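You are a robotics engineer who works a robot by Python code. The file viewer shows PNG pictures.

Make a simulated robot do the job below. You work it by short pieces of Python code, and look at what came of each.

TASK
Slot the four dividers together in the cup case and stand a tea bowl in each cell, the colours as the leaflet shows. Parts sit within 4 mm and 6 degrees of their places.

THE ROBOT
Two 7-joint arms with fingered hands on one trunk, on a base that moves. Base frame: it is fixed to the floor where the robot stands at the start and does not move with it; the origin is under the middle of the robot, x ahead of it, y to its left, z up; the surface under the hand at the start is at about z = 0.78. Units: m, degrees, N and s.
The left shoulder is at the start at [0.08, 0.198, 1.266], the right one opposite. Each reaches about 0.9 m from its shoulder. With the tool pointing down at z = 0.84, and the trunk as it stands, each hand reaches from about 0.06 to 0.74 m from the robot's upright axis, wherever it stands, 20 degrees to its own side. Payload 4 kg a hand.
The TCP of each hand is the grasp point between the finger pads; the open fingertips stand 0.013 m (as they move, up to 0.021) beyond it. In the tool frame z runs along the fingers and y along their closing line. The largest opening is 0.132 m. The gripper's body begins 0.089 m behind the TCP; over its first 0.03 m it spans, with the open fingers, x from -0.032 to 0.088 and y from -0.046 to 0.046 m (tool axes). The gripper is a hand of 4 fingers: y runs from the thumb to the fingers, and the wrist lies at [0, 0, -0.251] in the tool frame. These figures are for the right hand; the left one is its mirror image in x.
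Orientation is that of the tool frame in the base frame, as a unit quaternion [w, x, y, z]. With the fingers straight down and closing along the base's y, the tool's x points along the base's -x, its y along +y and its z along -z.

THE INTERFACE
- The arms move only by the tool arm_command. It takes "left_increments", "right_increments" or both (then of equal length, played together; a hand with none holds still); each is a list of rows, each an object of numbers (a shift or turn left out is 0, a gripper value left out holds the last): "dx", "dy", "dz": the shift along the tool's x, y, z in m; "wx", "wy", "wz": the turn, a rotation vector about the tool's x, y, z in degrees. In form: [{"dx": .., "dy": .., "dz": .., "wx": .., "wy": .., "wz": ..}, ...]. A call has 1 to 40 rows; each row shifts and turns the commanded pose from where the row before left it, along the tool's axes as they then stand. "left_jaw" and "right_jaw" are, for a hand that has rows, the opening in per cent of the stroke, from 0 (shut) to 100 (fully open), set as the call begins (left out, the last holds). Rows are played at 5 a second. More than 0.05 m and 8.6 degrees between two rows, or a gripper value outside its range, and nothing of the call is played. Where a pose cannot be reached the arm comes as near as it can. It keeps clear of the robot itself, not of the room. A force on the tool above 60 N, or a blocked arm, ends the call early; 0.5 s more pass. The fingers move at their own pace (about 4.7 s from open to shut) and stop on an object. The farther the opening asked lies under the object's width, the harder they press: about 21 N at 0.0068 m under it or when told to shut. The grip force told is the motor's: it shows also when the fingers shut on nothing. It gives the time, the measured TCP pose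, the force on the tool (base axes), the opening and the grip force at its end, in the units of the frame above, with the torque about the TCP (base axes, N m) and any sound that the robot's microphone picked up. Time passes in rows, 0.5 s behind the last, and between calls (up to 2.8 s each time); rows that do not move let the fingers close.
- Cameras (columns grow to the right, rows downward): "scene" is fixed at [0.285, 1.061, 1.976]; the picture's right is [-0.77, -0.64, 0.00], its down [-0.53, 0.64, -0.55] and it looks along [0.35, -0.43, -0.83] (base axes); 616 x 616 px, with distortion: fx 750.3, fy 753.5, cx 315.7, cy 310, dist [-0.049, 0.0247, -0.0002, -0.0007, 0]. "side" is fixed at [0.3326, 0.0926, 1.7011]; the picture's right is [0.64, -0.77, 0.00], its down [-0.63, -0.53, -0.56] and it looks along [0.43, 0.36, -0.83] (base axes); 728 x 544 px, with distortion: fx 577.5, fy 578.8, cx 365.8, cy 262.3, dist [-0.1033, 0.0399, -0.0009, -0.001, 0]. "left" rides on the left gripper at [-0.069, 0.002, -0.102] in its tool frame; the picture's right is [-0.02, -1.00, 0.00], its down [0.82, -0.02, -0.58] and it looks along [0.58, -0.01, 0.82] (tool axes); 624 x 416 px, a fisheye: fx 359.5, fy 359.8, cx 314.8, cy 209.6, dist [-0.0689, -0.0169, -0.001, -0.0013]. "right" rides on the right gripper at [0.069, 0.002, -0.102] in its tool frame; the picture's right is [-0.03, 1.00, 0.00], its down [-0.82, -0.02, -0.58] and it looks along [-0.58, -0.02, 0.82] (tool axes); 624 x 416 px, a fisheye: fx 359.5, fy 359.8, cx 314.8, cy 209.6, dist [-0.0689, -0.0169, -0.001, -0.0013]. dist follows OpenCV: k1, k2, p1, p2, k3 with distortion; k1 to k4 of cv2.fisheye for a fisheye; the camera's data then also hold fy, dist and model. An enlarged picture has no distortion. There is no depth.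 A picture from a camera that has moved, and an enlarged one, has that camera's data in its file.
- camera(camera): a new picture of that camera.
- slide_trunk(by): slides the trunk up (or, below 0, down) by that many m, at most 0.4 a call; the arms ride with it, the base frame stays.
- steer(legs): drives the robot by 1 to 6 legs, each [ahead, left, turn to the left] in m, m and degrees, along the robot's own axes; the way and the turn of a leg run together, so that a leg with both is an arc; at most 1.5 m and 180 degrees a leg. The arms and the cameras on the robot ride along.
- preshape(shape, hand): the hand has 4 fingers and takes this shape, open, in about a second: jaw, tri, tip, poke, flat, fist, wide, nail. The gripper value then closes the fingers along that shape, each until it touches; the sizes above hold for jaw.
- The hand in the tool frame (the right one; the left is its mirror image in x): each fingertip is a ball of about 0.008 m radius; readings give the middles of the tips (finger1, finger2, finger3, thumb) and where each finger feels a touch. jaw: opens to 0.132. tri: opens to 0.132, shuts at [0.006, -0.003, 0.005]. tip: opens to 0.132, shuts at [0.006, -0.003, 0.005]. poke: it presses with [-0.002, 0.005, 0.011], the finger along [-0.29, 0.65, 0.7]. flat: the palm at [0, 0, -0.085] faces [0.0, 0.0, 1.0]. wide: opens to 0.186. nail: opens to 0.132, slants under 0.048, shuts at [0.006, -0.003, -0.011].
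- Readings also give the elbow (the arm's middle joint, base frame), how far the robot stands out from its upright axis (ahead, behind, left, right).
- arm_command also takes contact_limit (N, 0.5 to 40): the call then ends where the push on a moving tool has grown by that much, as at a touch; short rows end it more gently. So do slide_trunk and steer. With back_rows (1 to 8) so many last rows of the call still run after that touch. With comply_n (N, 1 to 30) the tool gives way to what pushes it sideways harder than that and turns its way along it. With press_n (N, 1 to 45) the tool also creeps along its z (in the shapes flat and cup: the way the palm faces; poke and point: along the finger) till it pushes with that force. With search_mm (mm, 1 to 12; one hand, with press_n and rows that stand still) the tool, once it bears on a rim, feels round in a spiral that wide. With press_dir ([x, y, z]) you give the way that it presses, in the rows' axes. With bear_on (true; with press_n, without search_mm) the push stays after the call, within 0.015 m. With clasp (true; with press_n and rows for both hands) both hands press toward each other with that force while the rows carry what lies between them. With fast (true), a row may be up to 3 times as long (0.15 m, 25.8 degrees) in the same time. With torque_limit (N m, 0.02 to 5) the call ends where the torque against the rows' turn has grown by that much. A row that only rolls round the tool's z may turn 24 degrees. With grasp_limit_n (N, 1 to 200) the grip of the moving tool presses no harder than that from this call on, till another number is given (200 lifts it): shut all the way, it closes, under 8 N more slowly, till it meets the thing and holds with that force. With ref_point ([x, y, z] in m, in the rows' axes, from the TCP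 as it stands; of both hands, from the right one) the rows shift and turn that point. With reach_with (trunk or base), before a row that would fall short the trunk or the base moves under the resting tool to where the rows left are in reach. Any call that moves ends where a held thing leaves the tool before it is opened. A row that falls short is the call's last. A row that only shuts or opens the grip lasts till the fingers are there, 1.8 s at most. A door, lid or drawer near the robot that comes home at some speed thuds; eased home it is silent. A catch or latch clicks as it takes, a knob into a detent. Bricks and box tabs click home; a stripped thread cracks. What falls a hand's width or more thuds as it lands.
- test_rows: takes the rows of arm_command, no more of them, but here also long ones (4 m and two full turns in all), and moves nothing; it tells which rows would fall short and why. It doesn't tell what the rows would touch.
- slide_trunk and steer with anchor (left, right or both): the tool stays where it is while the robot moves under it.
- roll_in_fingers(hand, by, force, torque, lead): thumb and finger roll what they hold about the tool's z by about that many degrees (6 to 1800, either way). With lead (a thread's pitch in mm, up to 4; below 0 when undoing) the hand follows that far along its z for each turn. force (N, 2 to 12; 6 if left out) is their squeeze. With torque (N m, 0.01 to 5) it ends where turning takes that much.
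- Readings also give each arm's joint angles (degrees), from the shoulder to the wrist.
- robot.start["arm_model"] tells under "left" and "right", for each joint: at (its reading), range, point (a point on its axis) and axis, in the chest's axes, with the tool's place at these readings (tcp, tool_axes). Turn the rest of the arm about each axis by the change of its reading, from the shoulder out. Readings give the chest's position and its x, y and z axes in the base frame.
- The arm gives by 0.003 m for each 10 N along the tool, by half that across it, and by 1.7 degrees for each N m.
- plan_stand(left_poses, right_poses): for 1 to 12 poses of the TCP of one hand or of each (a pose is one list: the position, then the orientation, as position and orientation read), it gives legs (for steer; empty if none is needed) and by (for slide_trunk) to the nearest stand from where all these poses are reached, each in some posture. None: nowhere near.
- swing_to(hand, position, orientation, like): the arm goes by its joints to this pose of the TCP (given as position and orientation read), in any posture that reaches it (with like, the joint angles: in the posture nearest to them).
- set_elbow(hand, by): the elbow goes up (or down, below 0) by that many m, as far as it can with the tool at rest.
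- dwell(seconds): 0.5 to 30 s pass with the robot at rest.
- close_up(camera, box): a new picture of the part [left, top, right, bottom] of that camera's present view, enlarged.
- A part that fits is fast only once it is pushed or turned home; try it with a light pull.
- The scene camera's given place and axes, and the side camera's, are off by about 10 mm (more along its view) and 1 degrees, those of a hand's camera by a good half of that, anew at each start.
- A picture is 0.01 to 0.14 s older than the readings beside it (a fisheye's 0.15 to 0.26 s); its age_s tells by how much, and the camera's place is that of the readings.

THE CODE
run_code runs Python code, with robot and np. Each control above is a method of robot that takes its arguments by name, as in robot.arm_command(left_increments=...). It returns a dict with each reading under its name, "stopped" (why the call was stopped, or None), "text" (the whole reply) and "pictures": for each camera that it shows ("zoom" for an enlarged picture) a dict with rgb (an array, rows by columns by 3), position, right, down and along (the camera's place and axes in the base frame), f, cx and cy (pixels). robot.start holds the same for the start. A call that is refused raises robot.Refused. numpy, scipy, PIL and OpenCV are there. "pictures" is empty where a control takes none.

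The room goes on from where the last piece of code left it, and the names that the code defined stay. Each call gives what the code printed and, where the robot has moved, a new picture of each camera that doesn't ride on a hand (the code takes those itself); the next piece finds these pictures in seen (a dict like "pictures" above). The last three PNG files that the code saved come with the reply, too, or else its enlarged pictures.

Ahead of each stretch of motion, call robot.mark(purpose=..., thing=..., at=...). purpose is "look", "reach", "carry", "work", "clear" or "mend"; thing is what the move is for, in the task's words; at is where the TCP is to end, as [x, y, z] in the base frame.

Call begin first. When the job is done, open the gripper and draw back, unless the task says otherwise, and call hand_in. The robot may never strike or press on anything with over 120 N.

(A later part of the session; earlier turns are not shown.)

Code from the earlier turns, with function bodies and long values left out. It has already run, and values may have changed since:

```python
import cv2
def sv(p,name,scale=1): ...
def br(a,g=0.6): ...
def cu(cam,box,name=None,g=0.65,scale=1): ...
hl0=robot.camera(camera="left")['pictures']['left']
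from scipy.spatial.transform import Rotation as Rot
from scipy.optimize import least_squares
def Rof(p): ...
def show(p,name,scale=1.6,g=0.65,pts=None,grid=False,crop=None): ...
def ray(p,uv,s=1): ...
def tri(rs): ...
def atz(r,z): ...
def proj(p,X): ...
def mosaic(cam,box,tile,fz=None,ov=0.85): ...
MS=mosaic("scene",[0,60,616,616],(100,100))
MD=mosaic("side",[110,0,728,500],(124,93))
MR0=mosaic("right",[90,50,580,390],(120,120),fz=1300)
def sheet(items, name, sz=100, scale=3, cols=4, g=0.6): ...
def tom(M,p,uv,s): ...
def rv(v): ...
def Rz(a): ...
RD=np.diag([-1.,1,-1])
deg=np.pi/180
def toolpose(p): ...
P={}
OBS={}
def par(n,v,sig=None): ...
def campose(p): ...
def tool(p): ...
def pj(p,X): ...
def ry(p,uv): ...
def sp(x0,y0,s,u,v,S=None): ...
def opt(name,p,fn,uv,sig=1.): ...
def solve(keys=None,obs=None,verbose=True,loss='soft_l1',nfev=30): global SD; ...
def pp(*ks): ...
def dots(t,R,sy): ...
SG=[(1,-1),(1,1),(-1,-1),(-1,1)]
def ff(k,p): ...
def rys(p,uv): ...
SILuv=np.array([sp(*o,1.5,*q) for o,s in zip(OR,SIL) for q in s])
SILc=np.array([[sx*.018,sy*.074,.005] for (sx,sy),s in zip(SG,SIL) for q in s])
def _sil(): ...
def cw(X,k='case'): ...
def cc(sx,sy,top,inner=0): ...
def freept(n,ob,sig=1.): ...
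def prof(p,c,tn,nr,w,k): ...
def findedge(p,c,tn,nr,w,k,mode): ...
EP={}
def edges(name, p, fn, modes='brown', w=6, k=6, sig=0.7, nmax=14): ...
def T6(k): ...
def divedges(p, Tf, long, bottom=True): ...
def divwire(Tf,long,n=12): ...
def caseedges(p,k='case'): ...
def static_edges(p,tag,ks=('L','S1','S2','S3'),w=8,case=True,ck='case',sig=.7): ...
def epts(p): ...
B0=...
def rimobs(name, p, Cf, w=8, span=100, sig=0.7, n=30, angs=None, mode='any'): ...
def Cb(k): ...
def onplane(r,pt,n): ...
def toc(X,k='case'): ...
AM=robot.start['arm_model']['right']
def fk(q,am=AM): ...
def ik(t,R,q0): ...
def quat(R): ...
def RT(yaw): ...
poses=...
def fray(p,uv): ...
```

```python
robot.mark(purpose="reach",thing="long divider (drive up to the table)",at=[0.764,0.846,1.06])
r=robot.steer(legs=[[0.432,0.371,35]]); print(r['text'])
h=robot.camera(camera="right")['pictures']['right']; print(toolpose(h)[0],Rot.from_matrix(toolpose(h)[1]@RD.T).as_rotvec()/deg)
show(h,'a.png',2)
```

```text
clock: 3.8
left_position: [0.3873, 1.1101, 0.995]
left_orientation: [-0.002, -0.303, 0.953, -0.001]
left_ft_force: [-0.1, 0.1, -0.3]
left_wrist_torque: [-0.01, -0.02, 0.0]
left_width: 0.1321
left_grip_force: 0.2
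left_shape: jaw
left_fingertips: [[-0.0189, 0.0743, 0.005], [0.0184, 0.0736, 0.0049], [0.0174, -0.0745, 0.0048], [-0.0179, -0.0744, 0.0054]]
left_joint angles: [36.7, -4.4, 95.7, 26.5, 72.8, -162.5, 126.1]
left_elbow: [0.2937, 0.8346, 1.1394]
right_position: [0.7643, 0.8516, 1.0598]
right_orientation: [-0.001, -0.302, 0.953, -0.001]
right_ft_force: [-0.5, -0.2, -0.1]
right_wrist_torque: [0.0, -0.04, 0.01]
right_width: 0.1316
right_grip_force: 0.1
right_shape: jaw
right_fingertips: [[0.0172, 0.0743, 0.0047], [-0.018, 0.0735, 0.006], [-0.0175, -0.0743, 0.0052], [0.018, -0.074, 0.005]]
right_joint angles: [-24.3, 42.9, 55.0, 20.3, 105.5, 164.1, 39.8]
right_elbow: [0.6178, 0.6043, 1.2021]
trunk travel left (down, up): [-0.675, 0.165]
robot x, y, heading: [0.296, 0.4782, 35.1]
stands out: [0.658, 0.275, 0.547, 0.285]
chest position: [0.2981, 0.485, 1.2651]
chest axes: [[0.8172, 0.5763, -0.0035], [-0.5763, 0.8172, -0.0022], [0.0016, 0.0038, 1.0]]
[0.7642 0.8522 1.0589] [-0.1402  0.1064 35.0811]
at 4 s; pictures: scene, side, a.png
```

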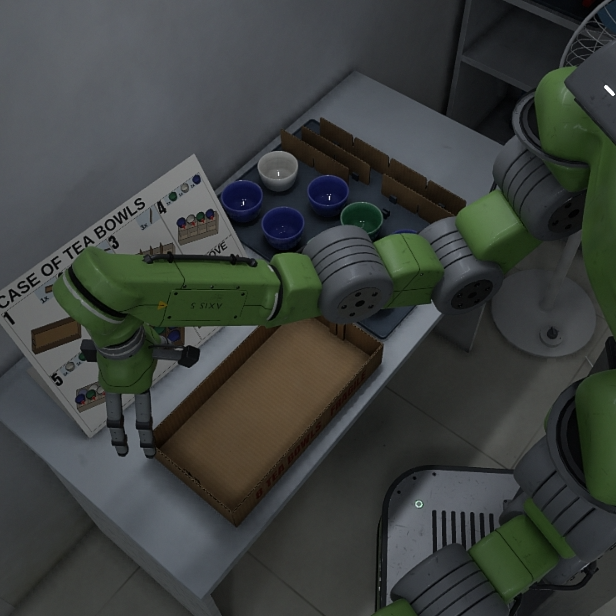

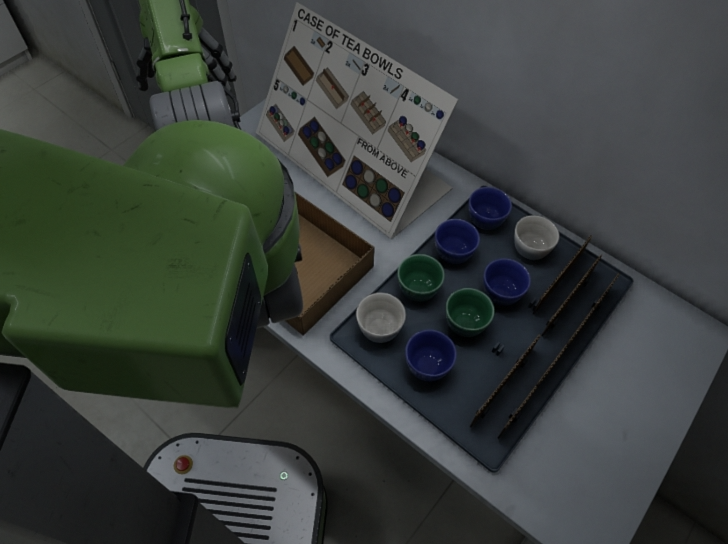

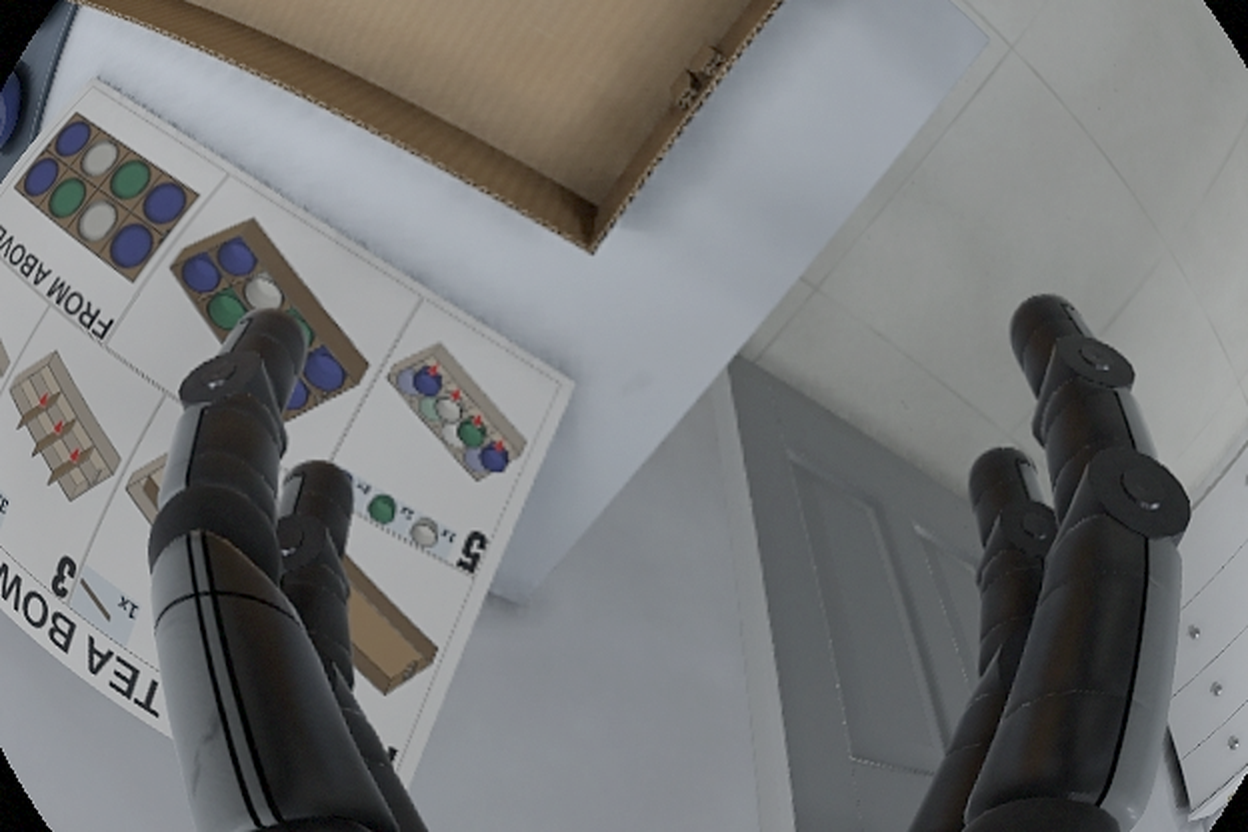

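```python
npose=[0]
def newpose(*ps):
    npose[0]+=1; k=f'p{npose[0]}'; par(k,np.zeros(6),[.0003]*3+[.05*deg]*3)
    for p in ps: p['pose']=k
    return k
def zoom(cam,box):
    p=robot.close_up(camera=cam,box=[int(b) for b in box])['pictures']['zoom']; p=dict(p); p['cam']=cam; p['rgb']=np.ascontiguousarray(p['rgb']).astype('uint8'); return p
def fullpx(cam,X):
    # pixel of world point X in the full picture of a fixed camera
    p=dict(robot.start['pictures'][cam]); p['cam']=cam; o,R=campose(p); p.update(position=o,right=R[:,0],down=R[:,1],along=R[:,2]); return proj(p,X)
def zoomat(cam,X,half=50):
    u,v=fullpx(cam,X)[0]; W,H=(616,616) if cam=='scene' else (728,544); hu=half*W/H
    u=np.clip(u,hu,W-hu);v=np.clip(v,half,H-half)
    return zoom(cam,[u-hu,v-half,u+hu,v+half])
MR1=mosaic("right",[0,0,520,300],(130,130),fz=1200); newpose(MR1)
print(toolpose(MR1)[0],Rot.from_matrix(toolpose(MR1)[1]@RD.T).as_rotvec()/deg)
zS1=zoomat('scene',dots(*tool(MR1),1).mean(0))
MD1=mosaic("side",[460,230,640,450],(124,93))
its=[(zS1,pj(zS1,dots(*tool(MR1),1))[i:i+2].mean(0),'dots',pj(zS1,dots(*tool(MR1),1))) for i in(0,2)]
for n,X in(('faTR',P['faTR']),('faBL',P['faBL']),('BL',cw(cc(1,1,1))[0]),('tabFL',P['tabFL'])): its.append((MR1,pj(MR1,X)[0],n,pj(MR1,X)))
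sheet(its,'a.png',sz=100,scale=4,cols=3)
show(MR1,'b.png',.3)
```

```text
[0.7642 0.8522 1.0589] [-0.1402  0.1064 35.0811]
at 4 s; pictures: a.png, b.png
```

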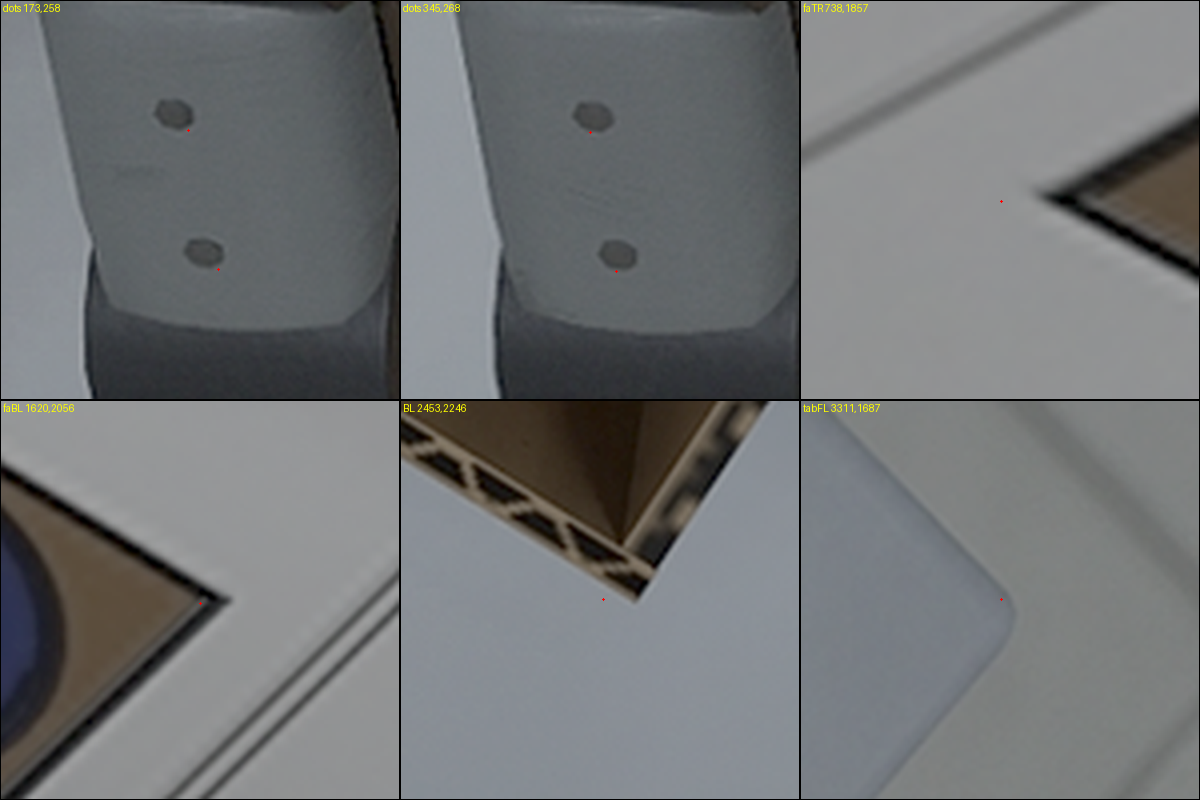

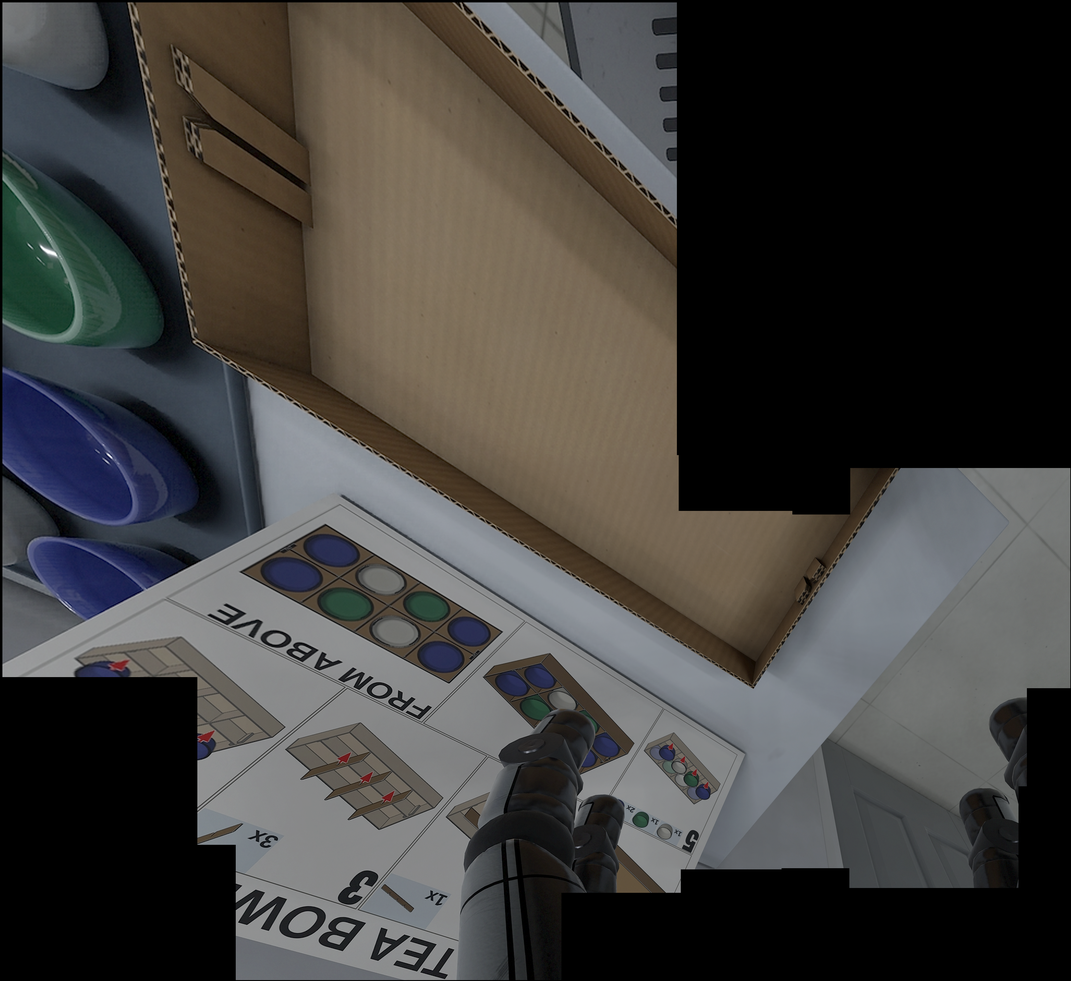

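```python
par('fx',[.018],.0005)
def dots(t,R,sy):
    d=P['dots']; x=P['fx'][0]; return t+np.array([[-x,sy*d[0],d[1]],[-x,sy*d[2],d[3]],[x,sy*d[0],d[1]],[x,sy*d[2],d[3]]])@R.T
def ff(k,p):
    t,R=tool(p); d=P[k]; return t+np.array([[sx*P['fx'][0]+d[0],sy*d[1],d[2]] for sx,sy in SG])@R.T
def _sil():
    t,R=tool(MR0); o,d=rys(MR0,SILuv)
    return (np.linalg.norm(np.cross(t+(SILc*[P['fx'][0]/.018,1,1])@R.T-o,d),axis=1)-P['rt'][0])/.0005
OBS['sil']=_sil
opt('dS1',zS1,lambda:dots(*tool(MR1),1),[sp(173,258,4,174,114),sp(173,258,4,204,253),sp(345,268,4,193,116),sp(345,268,4,218,255)])
opt('faTR_r1',MR1,lambda:P['faTR'],sp(738,1857,4,1032,193,400),2);opt('faBL_r1',MR1,lambda:P['faBL'],sp(1620,2056,4,232,601,400),1.5)
opt('cBL_r1',MR1,lambda:cw(cc(1,1,1)),sp(2453,2246,4,637,603,400),1)
def nb(): return [o for o in OBS if not o.startswith('b_')]
def nbk(): return [k for k in P if k not in B0 and k!='bd']
solve(keys=nbk(),obs=nb())
for w in(10,4):
    print(static_edges(MR1,'R1',ks=(),w=w,sig=1.5),static_edges(MD1,'D1',ks=('L',),w=4,case=False))
    solve(keys=nbk(),obs=nb())
pp('scene','side','he','fx','p0','p1','case','cd','dots','L','S1','S2','S3','dd','slot','rt')
# motion helpers
def cur():
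    return toolpose(robot.camera(camera="right")['pictures']['right'])
def yawof(R): return Rot.from_matrix(R@RD.T).as_euler('xyz')/deg
def mkrows(poses,start):
    t,R=start; rows=[]
    for t2,R2 in poses:
        d=R.T@(t2-t); w=Rot.from_matrix(R.T@R2).as_rotvec()/deg
        rows.append(dict(dx=float(d[0]),dy=float(d[1]),dz=float(d[2]),wx=float(w[0]),wy=float(w[1]),wz=float(w[2]))); t,R=t2,R2
    return rows
from scipy.spatial.transform import Slerp
def path(start,wps,step=.035,astep=6.5,blend=.03,ease=True):
    # smooth polyline through waypoints (t,R); returns poses per row
    pts=[start]+[(np.array(t,float),R) for t,R in wps]
    T=[];Q=[]
    for (a,Ra),(b,Rb) in zip(pts[:-1],pts[1:]):
        ang=Rot.from_matrix(Ra.T@Rb).magnitude()/deg; n=max(2,int(max(np.linalg.norm(b-a)/step,ang/astep)*40))
        s=np.arange(n)/n; T.append(a+s[:,None]*(b-a)); Q.append(Slerp([0,1],Rot.from_matrix([Ra,Rb]))(s).as_matrix())
    T=np.concatenate(T+[[pts[-1][0]]]);Q=np.concatenate(Q+[[pts[-1][1]]])
    k=min(int(blend/step*40),len(T)-2)
    if k>1 and len(wps)>1:
        Tp=np.concatenate([2*T[0]-T[k:0:-1],T,2*T[-1]-T[-2:-k-2:-1]]); T=np.stack([np.convolve(Tp[:,i],np.ones(2*k+1)/(2*k+1),'valid') for i in range(3)],1)
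    N=(len(T)-1)/40
    n=max(1,int(np.ceil(N+(1.4 if ease else 0)))); v=np.ones(n)
    if ease and n>=3: v[0]=.5;v[-1]=.35; v[-2]=.75
    s=np.cumsum(v)/v.sum()*(len(T)-1)
    return [(np.array([np.interp(x,np.arange(len(T)),T[:,i]) for i in range(3)]),Q[int(round(x))]) for x in s]
st=cur()
ps=path(st,[([.84,.45,.955],RT(15)),([.887,.099,.885],RT(-1.25))],blend=.1)
print(len(ps)); print(robot.test_rows(right_increments=mkrows(ps,st))['text'])
```

```text
cost 197.2 n 776 {'e_S3_S': 1.7, 'e_L_R0': 2.0, 'e_S2_R0': 1.3, 'cBL_r1': 1.9}
{'case': 32} {'L': 38}
cost 231.4 n 846 {'e_S3_S': 1.7, 'e_L_R0': 2.1, 'e_S2_R0': 1.3}
{'case': 28} {'L': 38}
cost 223.9 n 842 {'e_S3_S': 1.7, 'e_L_R0': 2.1, 'e_S2_R0': 1.3}
scene [ 0.0033 -0.0018 -0.0108 -0.0026 -0.0045  0.0139] +- [0.001  0.0008 0.0012 0.0008 0.0009 0.0008]
side [ 0.0031  0.0054  0.0024  0.0009  0.0127 -0.0109] +- [0.0007 0.0005 0.0011 0.0007 0.0008 0.0008]
he [ 0.0075 -0.0042  0.0022 -0.0094 -0.0173 -0.0014] +- [0.0003 0.0002 0.0007 0.0013 0.0014 0.0006]
fx [0.0185] +- [0.0001]
p0 [ 0.0005  0.0005  0.      0.0007 -0.0001 -0.0004] +- [0.0003 0.0005 0.0003 0.0009 0.0008 0.0007]
p1 [ 0.001  -0.0001 -0.     -0.0026 -0.0003  0.0004] +- [0.0005 0.0003 0.0003 0.0012 0.0007 0.0007]
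case [ 0.7283  0.6657  0.7792 -0.003 ] +- [0.0005 0.0003 0.0008 0.0008]
cd [0.1952 0.3875 0.0657 0.003 ] +- [0.0002 0.0003 0.0002 0.0005]
dots [ 0.071  -0.0406  0.0745 -0.0309] +- [0.0002 0.0008 0.0002 0.0008]
L [ 0.8873  0.0999  0.8432 -0.0025  0.0003 -0.0208] +- [0.0006 0.0006 0.0009 0.0014 0.0012 0.0008]
S1 [ 0.7779  0.1473  0.843  -0.0019  0.0017 -0.0209] +- [0.0005 0.0005 0.0009 0.0015 0.002  0.0009]
S2 [ 0.9984  0.1427  0.8433 -0.0014  0.0017 -0.0205] +- [0.0007 0.0006 0.0009 0.0017 0.0027 0.001 ]
S3 [ 1.0268  0.1786  0.8431 -0.003   0.0005 -0.02  ] +- [0.0007 0.0006 0.0009 0.0016 0.0023 0.001 ]
dd [0.3799 0.1874 0.06   0.0029] +- [0.0004 0.0002 0.0002 0.0001]
slot [0.0039 0.0963 0.029 ] +- [0.0002 0.0002 0.002 ]
rt [0.0081] +- [0.0003]
24
right hand would fall short: row 6, 7, 8, 9, 10, 11, 12, 13, 15 (row 6: joint 3, 6 at its end (1 is at the shoulder); short by 0.028 m and 1.0 degrees; another posture of the arm reaches the last pose; with reach_with the robot looks for a place from which the rows are in reach)
right fingertips at the last pose, as now bent (base frame): [[0.871, 0.171, 0.881], [0.907, 0.17, 0.881], [0.904, 0.022, 0.881], [0.868, 0.023, 0.881]]
at 4 s; pictures: scene, side
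```

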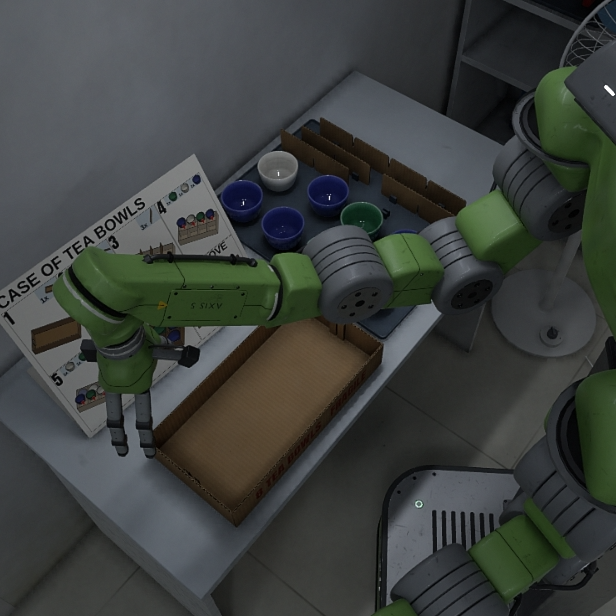

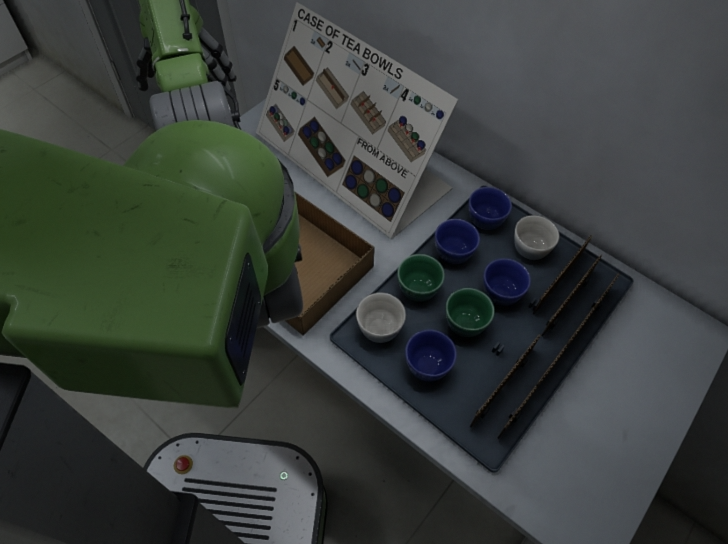

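```python
LAST={}
def brief(r):
    print('stopped',r['stopped'],'| t',r.get('clock'),'pos',r['right_position'],'F',r['right_ft_force'],'T',r['right_wrist_torque'],'w',r['right_width'],'gf',r['right_grip_force'],'q',r['right_joint angles'])
    known=('clock','left_','right_position','right_orientation','right_ft_force:','right_wrist_torque','right_width','right_grip_force','right_joint','right_elbow','right_shape','trunk travel','robot x','stands out','chest')
    for l in r['text'].split('\n'):
        if not l.startswith(known): print('  ',l)
def play(ps,st,test=True,hold=0,**kw):
    rows=mkrows(ps,st)+[{'dx':0.}]*hold
    if test:
        tx=robot.test_rows(right_increments=rows)['text']
        if 'would fall short' in tx: raise RuntimeError(tx)
    r=robot.arm_command(right_increments=rows,**kw); LAST['r']=r; brief(r)
    t,R=cur(); LAST['pose']=(t,R)
    if ps: print('   at',t,yawof(R),'err mm',((t-ps[-1][0])*1000).round(2),'deg',(Rot.from_matrix(R@ps[-1][1].T).as_rotvec()/deg).round(2))
    return r
def go(wps,step=.035,astep=6.5,blend=.03,ease=True,**kw):
    st=cur(); return play(path(st,wps,step,astep,blend,ease),st,**kw)
tL=P['L'][:3].copy(); yL=P['L'][5]/deg
robot.mark(purpose="reach",thing="long divider",at=[tL[0],tL[1],.831])
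r=go([([.80,.64,.915],RT(25)),([tL[0],tL[1],.885],RT(yL))],blend=.06,right_jaw=16)
h=robot.camera(camera="right")['pictures']['right']; show(h,'a.png',2)
```

```text
stopped None | t 9.8 pos [0.8874, 0.0951, 0.8879] F [-0.1, -0.5, 0.4] T [-0.02, 0.02, 0.0] w 0.0199 gf 0.1 q [68.5, 6.3, 63.5, 38.5, 127.4, 138.6, 4.9]
   right_fingertips: [[0.0182, 0.0183, 0.0049], [-0.0179, 0.0174, 0.0052], [-0.018, -0.0176, 0.0048], [0.0181, -0.018, 0.0047]]
   right joints allow a turn about the tool's z of: [180.0, -190.0]
   at [0.8877 0.0964 0.8857] [ 0.1094 -0.2357 -1.0613] err mm [ 0.37 -3.45  0.68] deg [ 0.1  -0.24  0.13]
at 10 s; pictures: scene, side, a.png
```

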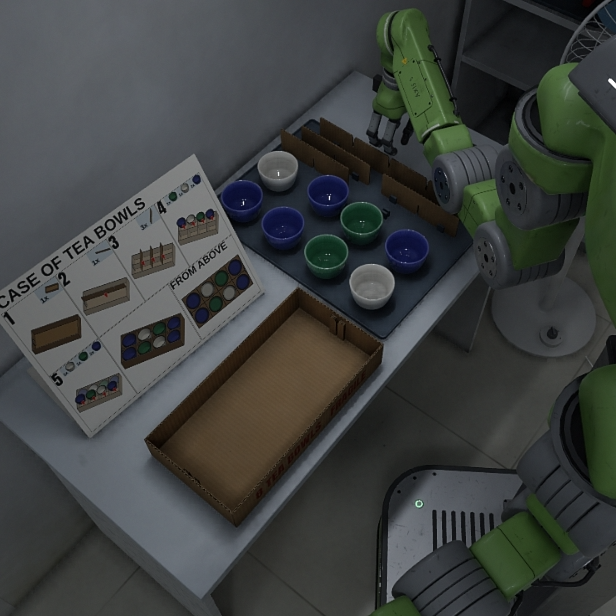

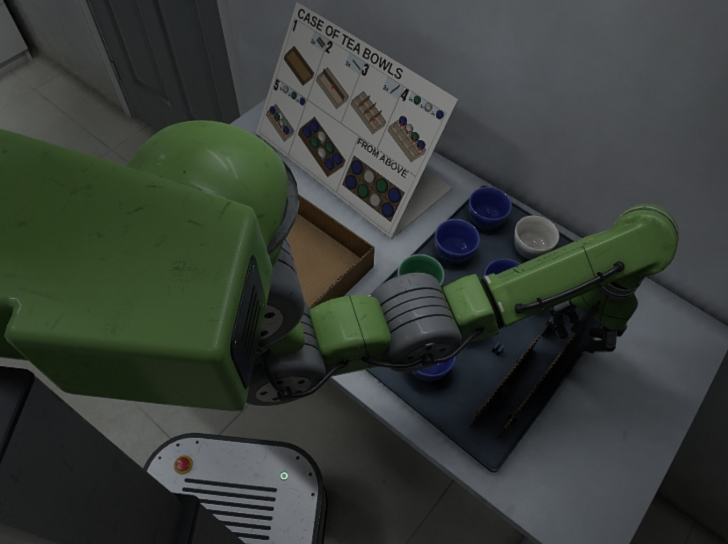

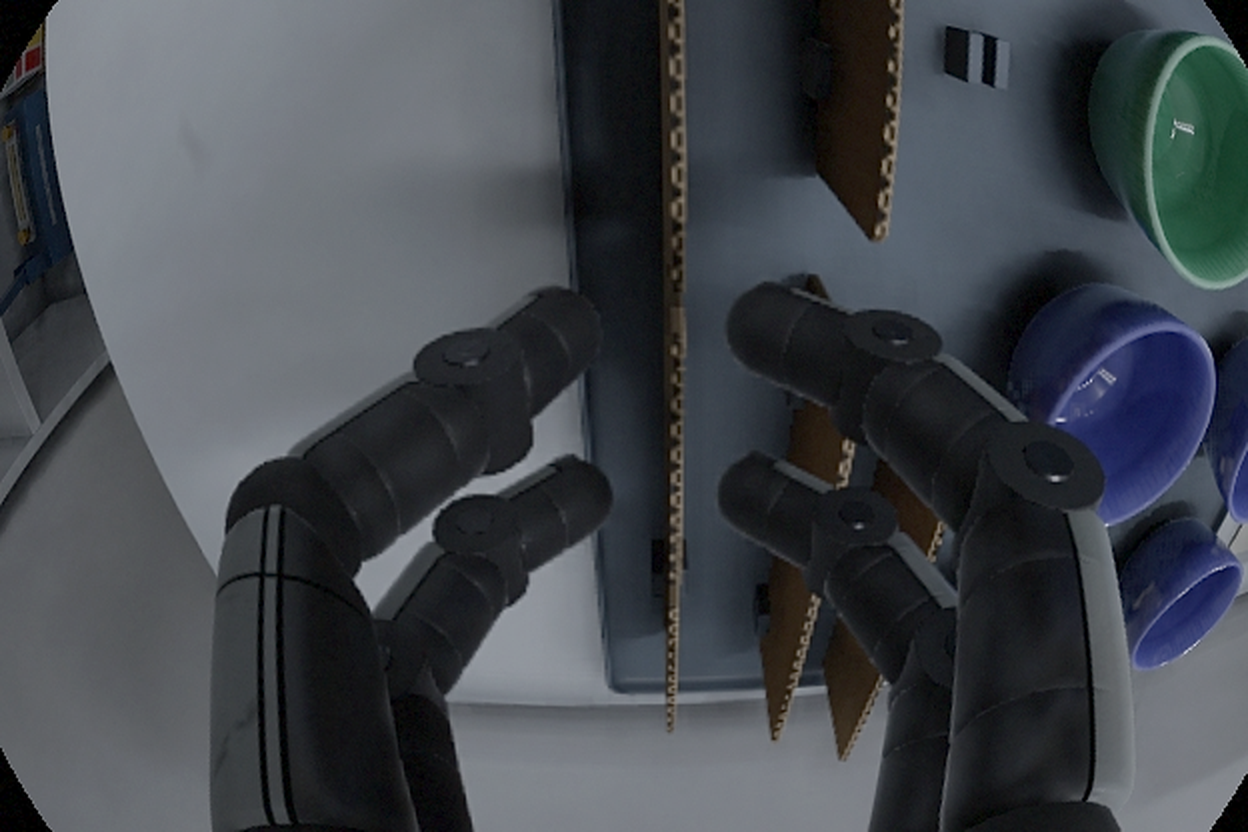

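```python
print(r['chest position'],r['chest axes'],r['robot x, y, heading'])
MR2=mosaic("right",[200,0,570,390],(130,130),fz=1400); newpose(MR2)
print(toolpose(MR2)[0],yawof(toolpose(MR2)[1]))
t,R=tool(MR2)
tips=t+np.array(r['right_fingertips'])@R.T
show(MR2,'a.png',.55,pts=np.concatenate([pj(MR2,divwire(lambda:T6(k),k=='L')) for k in('L','S1','S2','S3')]+[pj(MR2,tips)]))
zS2=zoomat('scene',t); show(zS2,'b.png',1.6,pts=pj(zS2,tips))
```

```text
[0.2997, 0.4792, 1.2687] [[0.8172, 0.5763, -0.0016], [-0.5763, 0.8173, 0.0006], [0.0016, 0.0004, 1.0]] [0.296, 0.4782, 35.1]
[0.8877 0.0964 0.8857] [ 0.1094 -0.2357 -1.0613]
at 10 s; pictures: a.png, b.png
```

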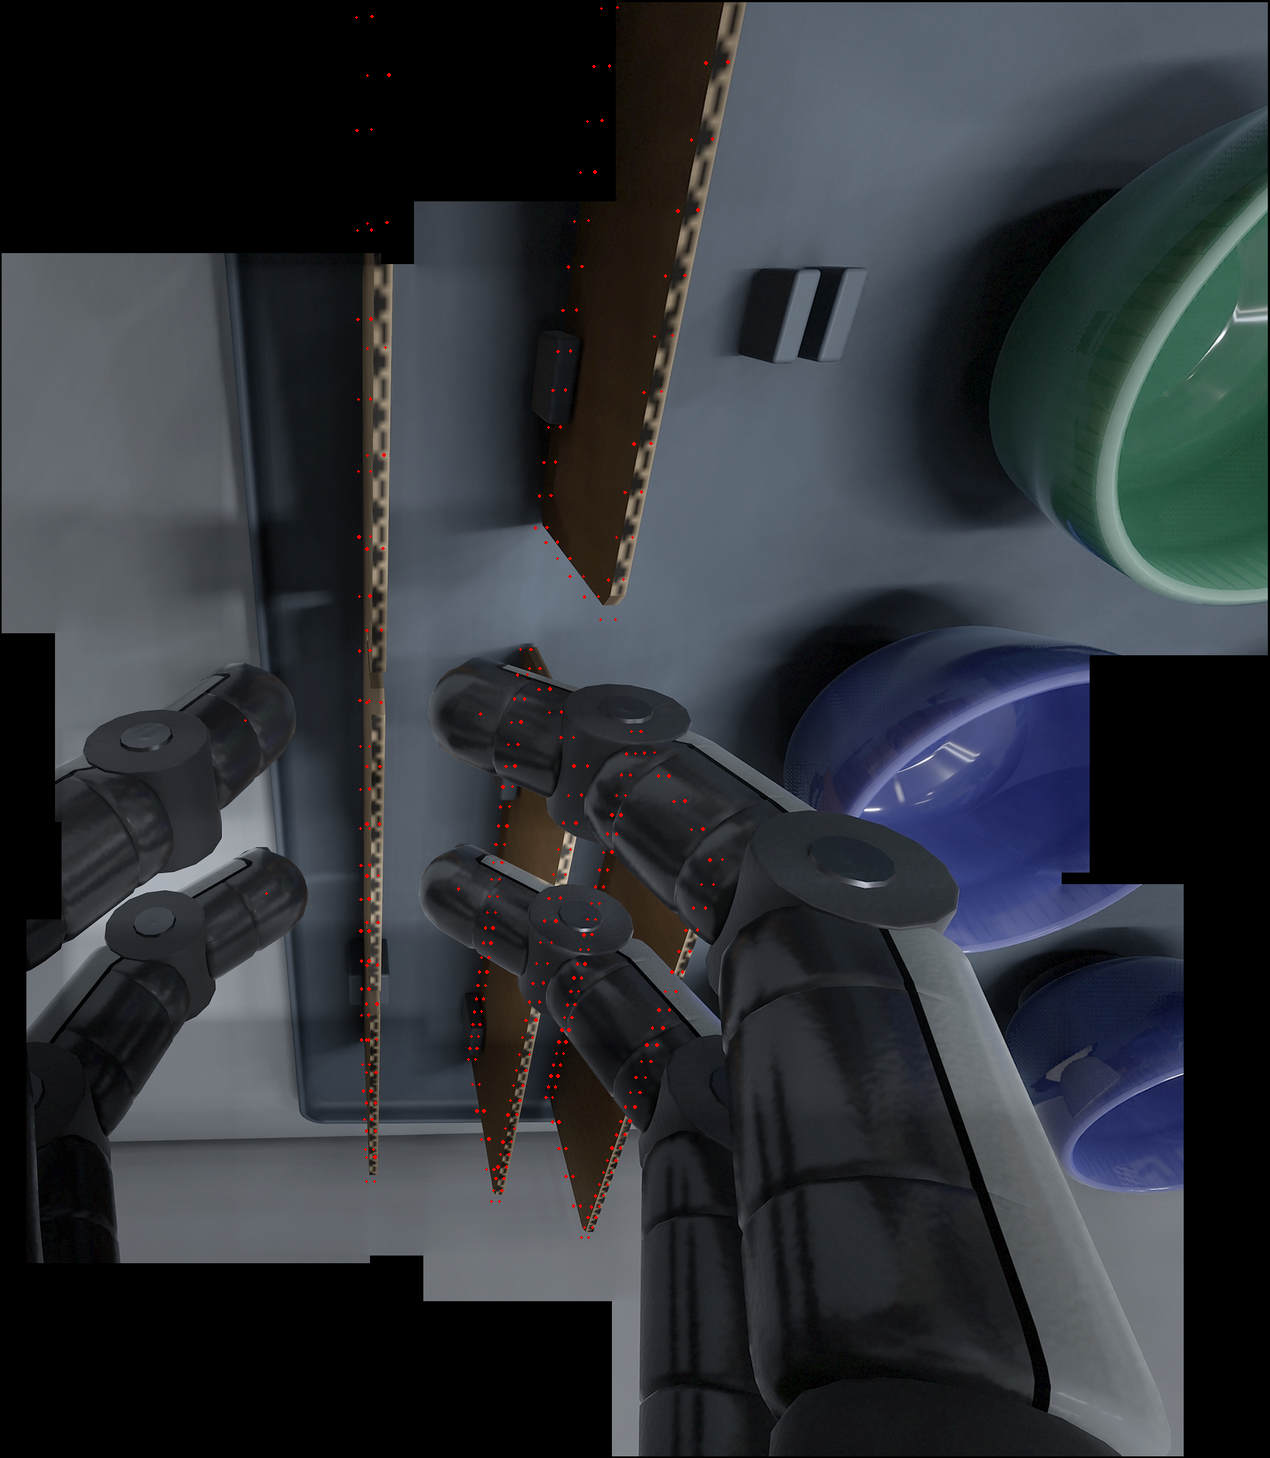

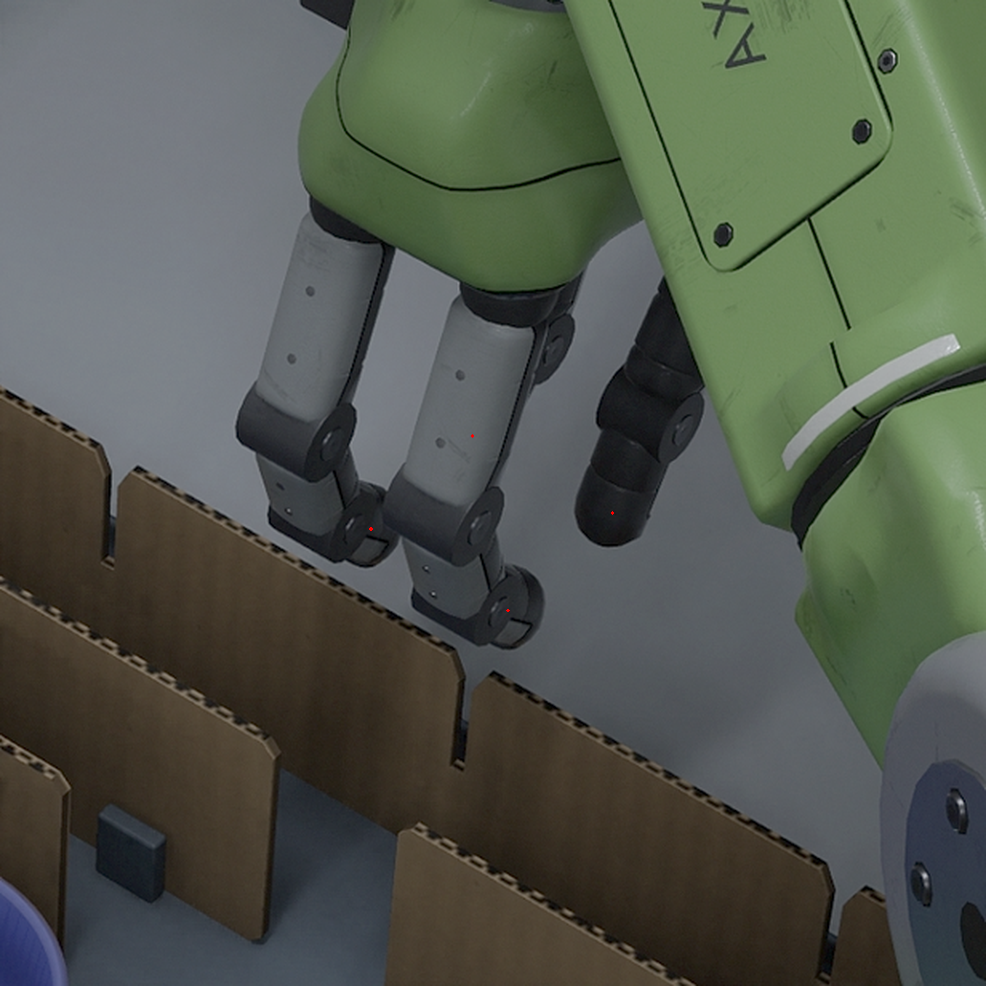

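```python
def divedges(p,Tf,long,bottom=True):
    t,R=Tf(); o=(campose(p)[0]-t)@R; Ln=P['dd'][0 if long else 1]; H=P['dd'][2]; h=P['dd'][3]/2
    sv_=1 if o[1]>0 else -1
    vt=-sv_ if o[2]>0 else sv_
    ve=[(-sv_ if s*o[0]>Ln/2 else sv_) for s in(-1,1)]
    us=[-1,0,1] if long else [0]
    vs={(i,s):(-sv_ if -s*(o[0]-i*.095)>0 else sv_) for i in us for s in(-1,1)}
    seeslot=abs(o[1])>1.2*abs(o[0]); edgeon=abs(o[1])<h
    # clip to the part in front of the camera
    oc,Rc=campose(p); uu=np.linspace(-Ln/2+.008,Ln/2-.008,60); q=(t+np.outer(uu,R[:,0])-oc)@Rc; uu=uu[q[:,2]>.45*np.linalg.norm(q,axis=1)]
    if len(uu)<2: uu=np.array([-.01,.01])
    u0,u1=uu[0],uu[-1]
    def fn():
        t,R=Tf(); l=P['dd'][0 if long else 1]/2; H=P['dd'][2]; h=P['dd'][3]/2; m=.008; sw,spc,sd=P['slot']
        if edgeon: return np.array([[[u0,s*h,0],[u1,s*h,0],[(u0+u1)/2,0,0]] for s in(-1,1)])@R.T+t
        E=[[[u0,vt*h,0],[u1,vt*h,0],[(u0+u1)/2,0,-H/2]]]
        for s,v in zip((-1,1),ve):
            if abs(o[1])>.012: E.append([[s*l,v*h,-m],[s*l,v*h,-H+m],[s*l*.7,0,-H/2]])
        if bottom: E.append([[u0,sv_*h,-H],[u1,sv_*h,-H],[(u0+u1)/2,0,-H/2]])
        if seeslot:
            for i in us:
                for s in(-1,1):
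                    u=i*spc+s*sw/2; z=(-.009,-.021) if long else (-H+.009,-H+.022)
                    E.append([[u,vs[i,s]*h,z[0]],[u,vs[i,s]*h,z[1]],[u+s*.02,0,z[0]]])
        return np.array(E)@R.T+t
    return fn
def circ(name,p,Cf,uv,sig=.0003):
    uv=np.array(uv)
    def res():
        o,d=rys(p,uv); return (np.linalg.norm(np.cross(Cf()-o,d),axis=1)-P['rt'][0])/sig
    OBS[name]=res
for w in(16,6):
    print(static_edges(MR2,'R2',w=w,sig=1.5,case=False))
    solve(keys=nbk(),obs=nb())
pp('scene','side','he','fx','p0','p1','p2','case','cd','L','S1','S2','S3','dd','slot','rt')
t,R=tool(MR2)
for n,q,x in(('th d',(146,736),.0284),('f1 d',(625,708),.0284),('f1 m',(851,858),.0295),('f3 d',(153,919),-.0086),('f2 d',(580,913),-.0086)):
    print(n,(onplane(ry(MR2,sp(0,0,.55,*q)),t+R@[x,0,0],R[:,0])-t)@R)
tips=t+np.array([[sx*P['fx'][0],sy*.0179,.005] for sx,sy in SG])@R.T
def sphpts(p,c,rr=.008):
    o=campose(p)[0]; d=(c-o)/np.linalg.norm(c-o); a=np.cross(d,[0,0,1.]);a/=np.linalg.norm(a);b=np.cross(d,a)
    return pj(p,[c+rr*(np.cos(x)*a+np.sin(x)*b) for x in np.linspace(0,6.28,30)])
sheet([(MR2,pj(MR2,c)[0],'',sphpts(MR2,c)) for c in tips],'a.png',sz=260,scale=2,cols=2,g=.5)
sheet([(zS2,pj(zS2,c)[0],'',sphpts(zS2,c)) for c in tips[:2]],'b.png',sz=100,scale=5,cols=2,g=.5)
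```

```text
{'L': 19, 'S1': 27, 'S2': 27, 'S3': 23}
cost 233.2 n 944 {'e_S3_S': 1.7, 'e_L_R0': 2.1, 'e_S2_R0': 1.3}
{'L': 21, 'S1': 29, 'S2': 29, 'S3': 23}
cost 234.8 n 950 {'e_S3_S': 1.7, 'e_L_R0': 2.1, 'e_S2_R0': 1.3}
scene [ 0.0047 -0.0026 -0.0115 -0.0036 -0.0037  0.0135] +- [0.001  0.0008 0.0011 0.0007 0.0008 0.0006]
side [ 0.004   0.0056  0.0012  0.0006  0.0116 -0.0105] +- [0.0006 0.0005 0.0009 0.0007 0.0007 0.0006]
he [ 0.0072 -0.0043  0.0022 -0.0081 -0.0164 -0.0012] +- [0.0002 0.0002 0.0007 0.0011 0.001  0.0006]
fx [0.0184] +- [0.0001]
p0 [ 0.0002  0.0013 -0.      0.0005  0.0001 -0.0005] +- [0.0002 0.0003 0.0002 0.0007 0.0007 0.0005]
p1 [ 0.0005 -0.0004 -0.0001 -0.0025  0.      0.0002] +- [0.0003 0.0003 0.0003 0.001  0.0007 0.0007]
p2 [ 0.0006 -0.0001  0.0002  0.0002 -0.0004  0.0001] +- [0.0004 0.0003 0.0003 0.0008 0.0008 0.0005]
case [ 0.7275  0.6657  0.7794 -0.0031] +- [0.0003 0.0003 0.0007 0.0006]
cd [0.1948 0.387  0.0656 0.003 ] +- [0.0001 0.0003 0.0002 0.0005]
L [ 0.8862  0.1007  0.8431 -0.0018  0.0012 -0.0205] +- [0.0005 0.0003 0.0008 0.0014 0.0012 0.0006]
S1 [ 0.777   0.148   0.8431 -0.0018  0.0022 -0.0205] +- [0.0004 0.0002 0.0007 0.0013 0.0017 0.0007]
S2 [ 0.9972  0.1435  0.8431 -0.0005  0.0034 -0.0203] +- [0.0005 0.0003 0.0008 0.0015 0.0025 0.0007]
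S3 [ 1.0254  0.1794  0.843  -0.0024  0.0008 -0.0196] +- [0.0005 0.0003 0.0008 0.0015 0.002  0.0007]
dd [0.3792 0.187  0.0599 0.0029] +- [0.0003 0.0002 0.0002 0.0001]
slot [0.0038 0.0961 0.029 ] +- [0.0002 0.0002 0.002 ]
rt [0.0081] +- [0.0003]
th d [ 0.0284 -0.0273 -0.0172]
f1 d [ 0.0284  0.0328 -0.0128]
f1 m [ 0.0295  0.0438 -0.0442]
f3 d [-0.0086 -0.0337 -0.0111]
f2 d [-0.0086  0.0335 -0.0112]
at 10 s; pictures: a.png, b.png
```

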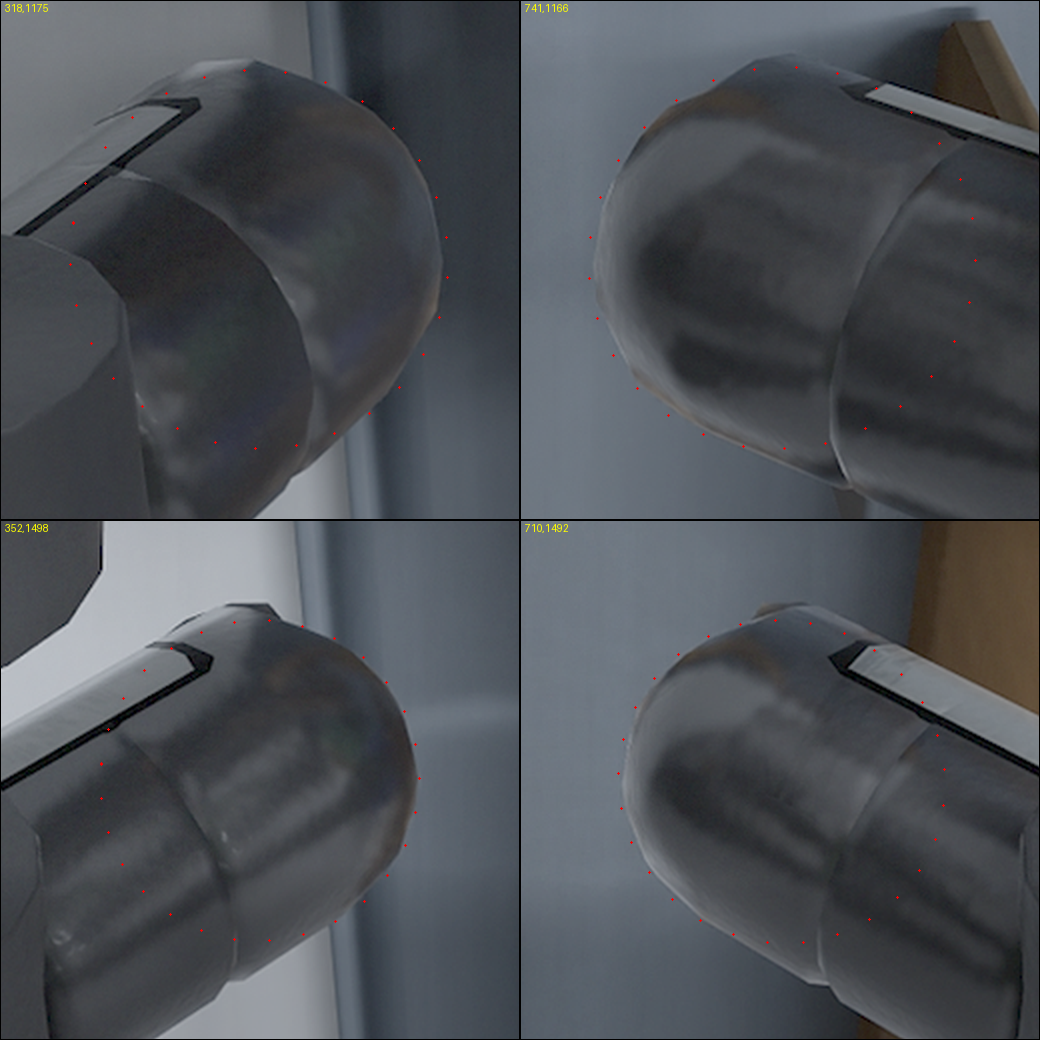

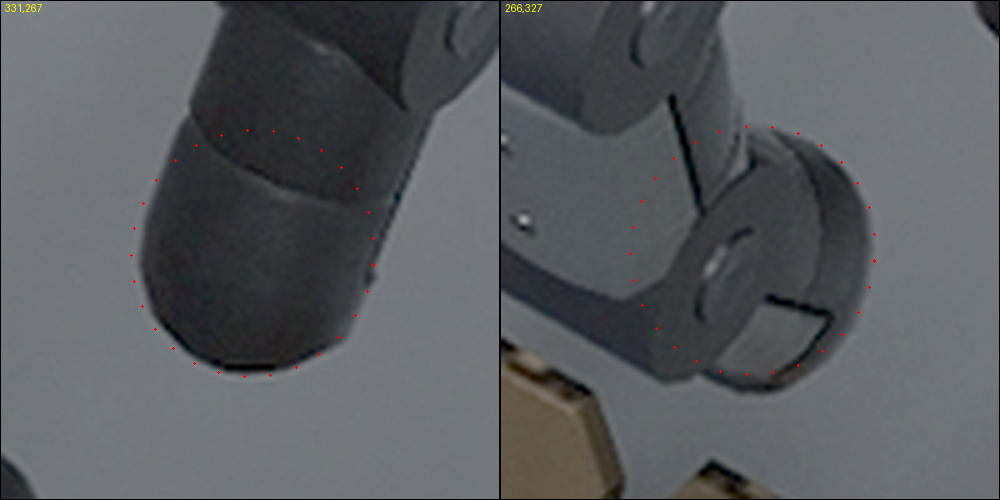

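```python
tL=P['L'][:3].copy(); yL=P['L'][5]/deg
robot.mark(purpose="reach",thing="long divider",at=[tL[0],tL[1],.836])
r=go([([tL[0],tL[1],.866],RT(yL)),([tL[0],tL[1],.836],RT(yL))],step=.012,blend=.005,right_jaw=11)
def handview(box=[270,0,400,390],fz=1400):
    m=mosaic("right",box,(130,130),fz=fz); newpose(m); return m
MR3=handview([270,0,510,390])
t,R=tool(MR3); print(t,yawof(R))
show(MR3,'a.png',.5,pts=np.concatenate([pj(MR3,divwire(lambda:T6(k),k=='L')) for k in('L','S1','S2','S3')]))
z=zoomat('scene',t); show(z,'b.png',1.4)
```

```text
stopped None | t 11.4 pos [0.8855, 0.1001, 0.8373] F [0.6, -0.1, -0.3] T [0.0, -0.01, 0.01] w 0.0149 gf 0.0 q [67.8, 5.9, 55.3, 42.4, 132.6, 130.3, 11.2]
   right_fingertips: [[0.0185, 0.0156, 0.005], [-0.018, 0.0154, 0.0047], [-0.0182, -0.0146, 0.0046], [0.0178, -0.0149, 0.0053]]
   right joints allow a turn about the tool's z of: [170.0, -190.0]
   at [0.8865 0.1019 0.8358] [-0.2231  0.2115 -1.01  ] err mm [ 0.29  1.18 -0.25] deg [-0.22  0.22  0.16]
[0.8865 0.1019 0.8358] [-0.2231  0.2115 -1.01  ]
at 11 s; pictures: scene, side, a.png, b.png
```

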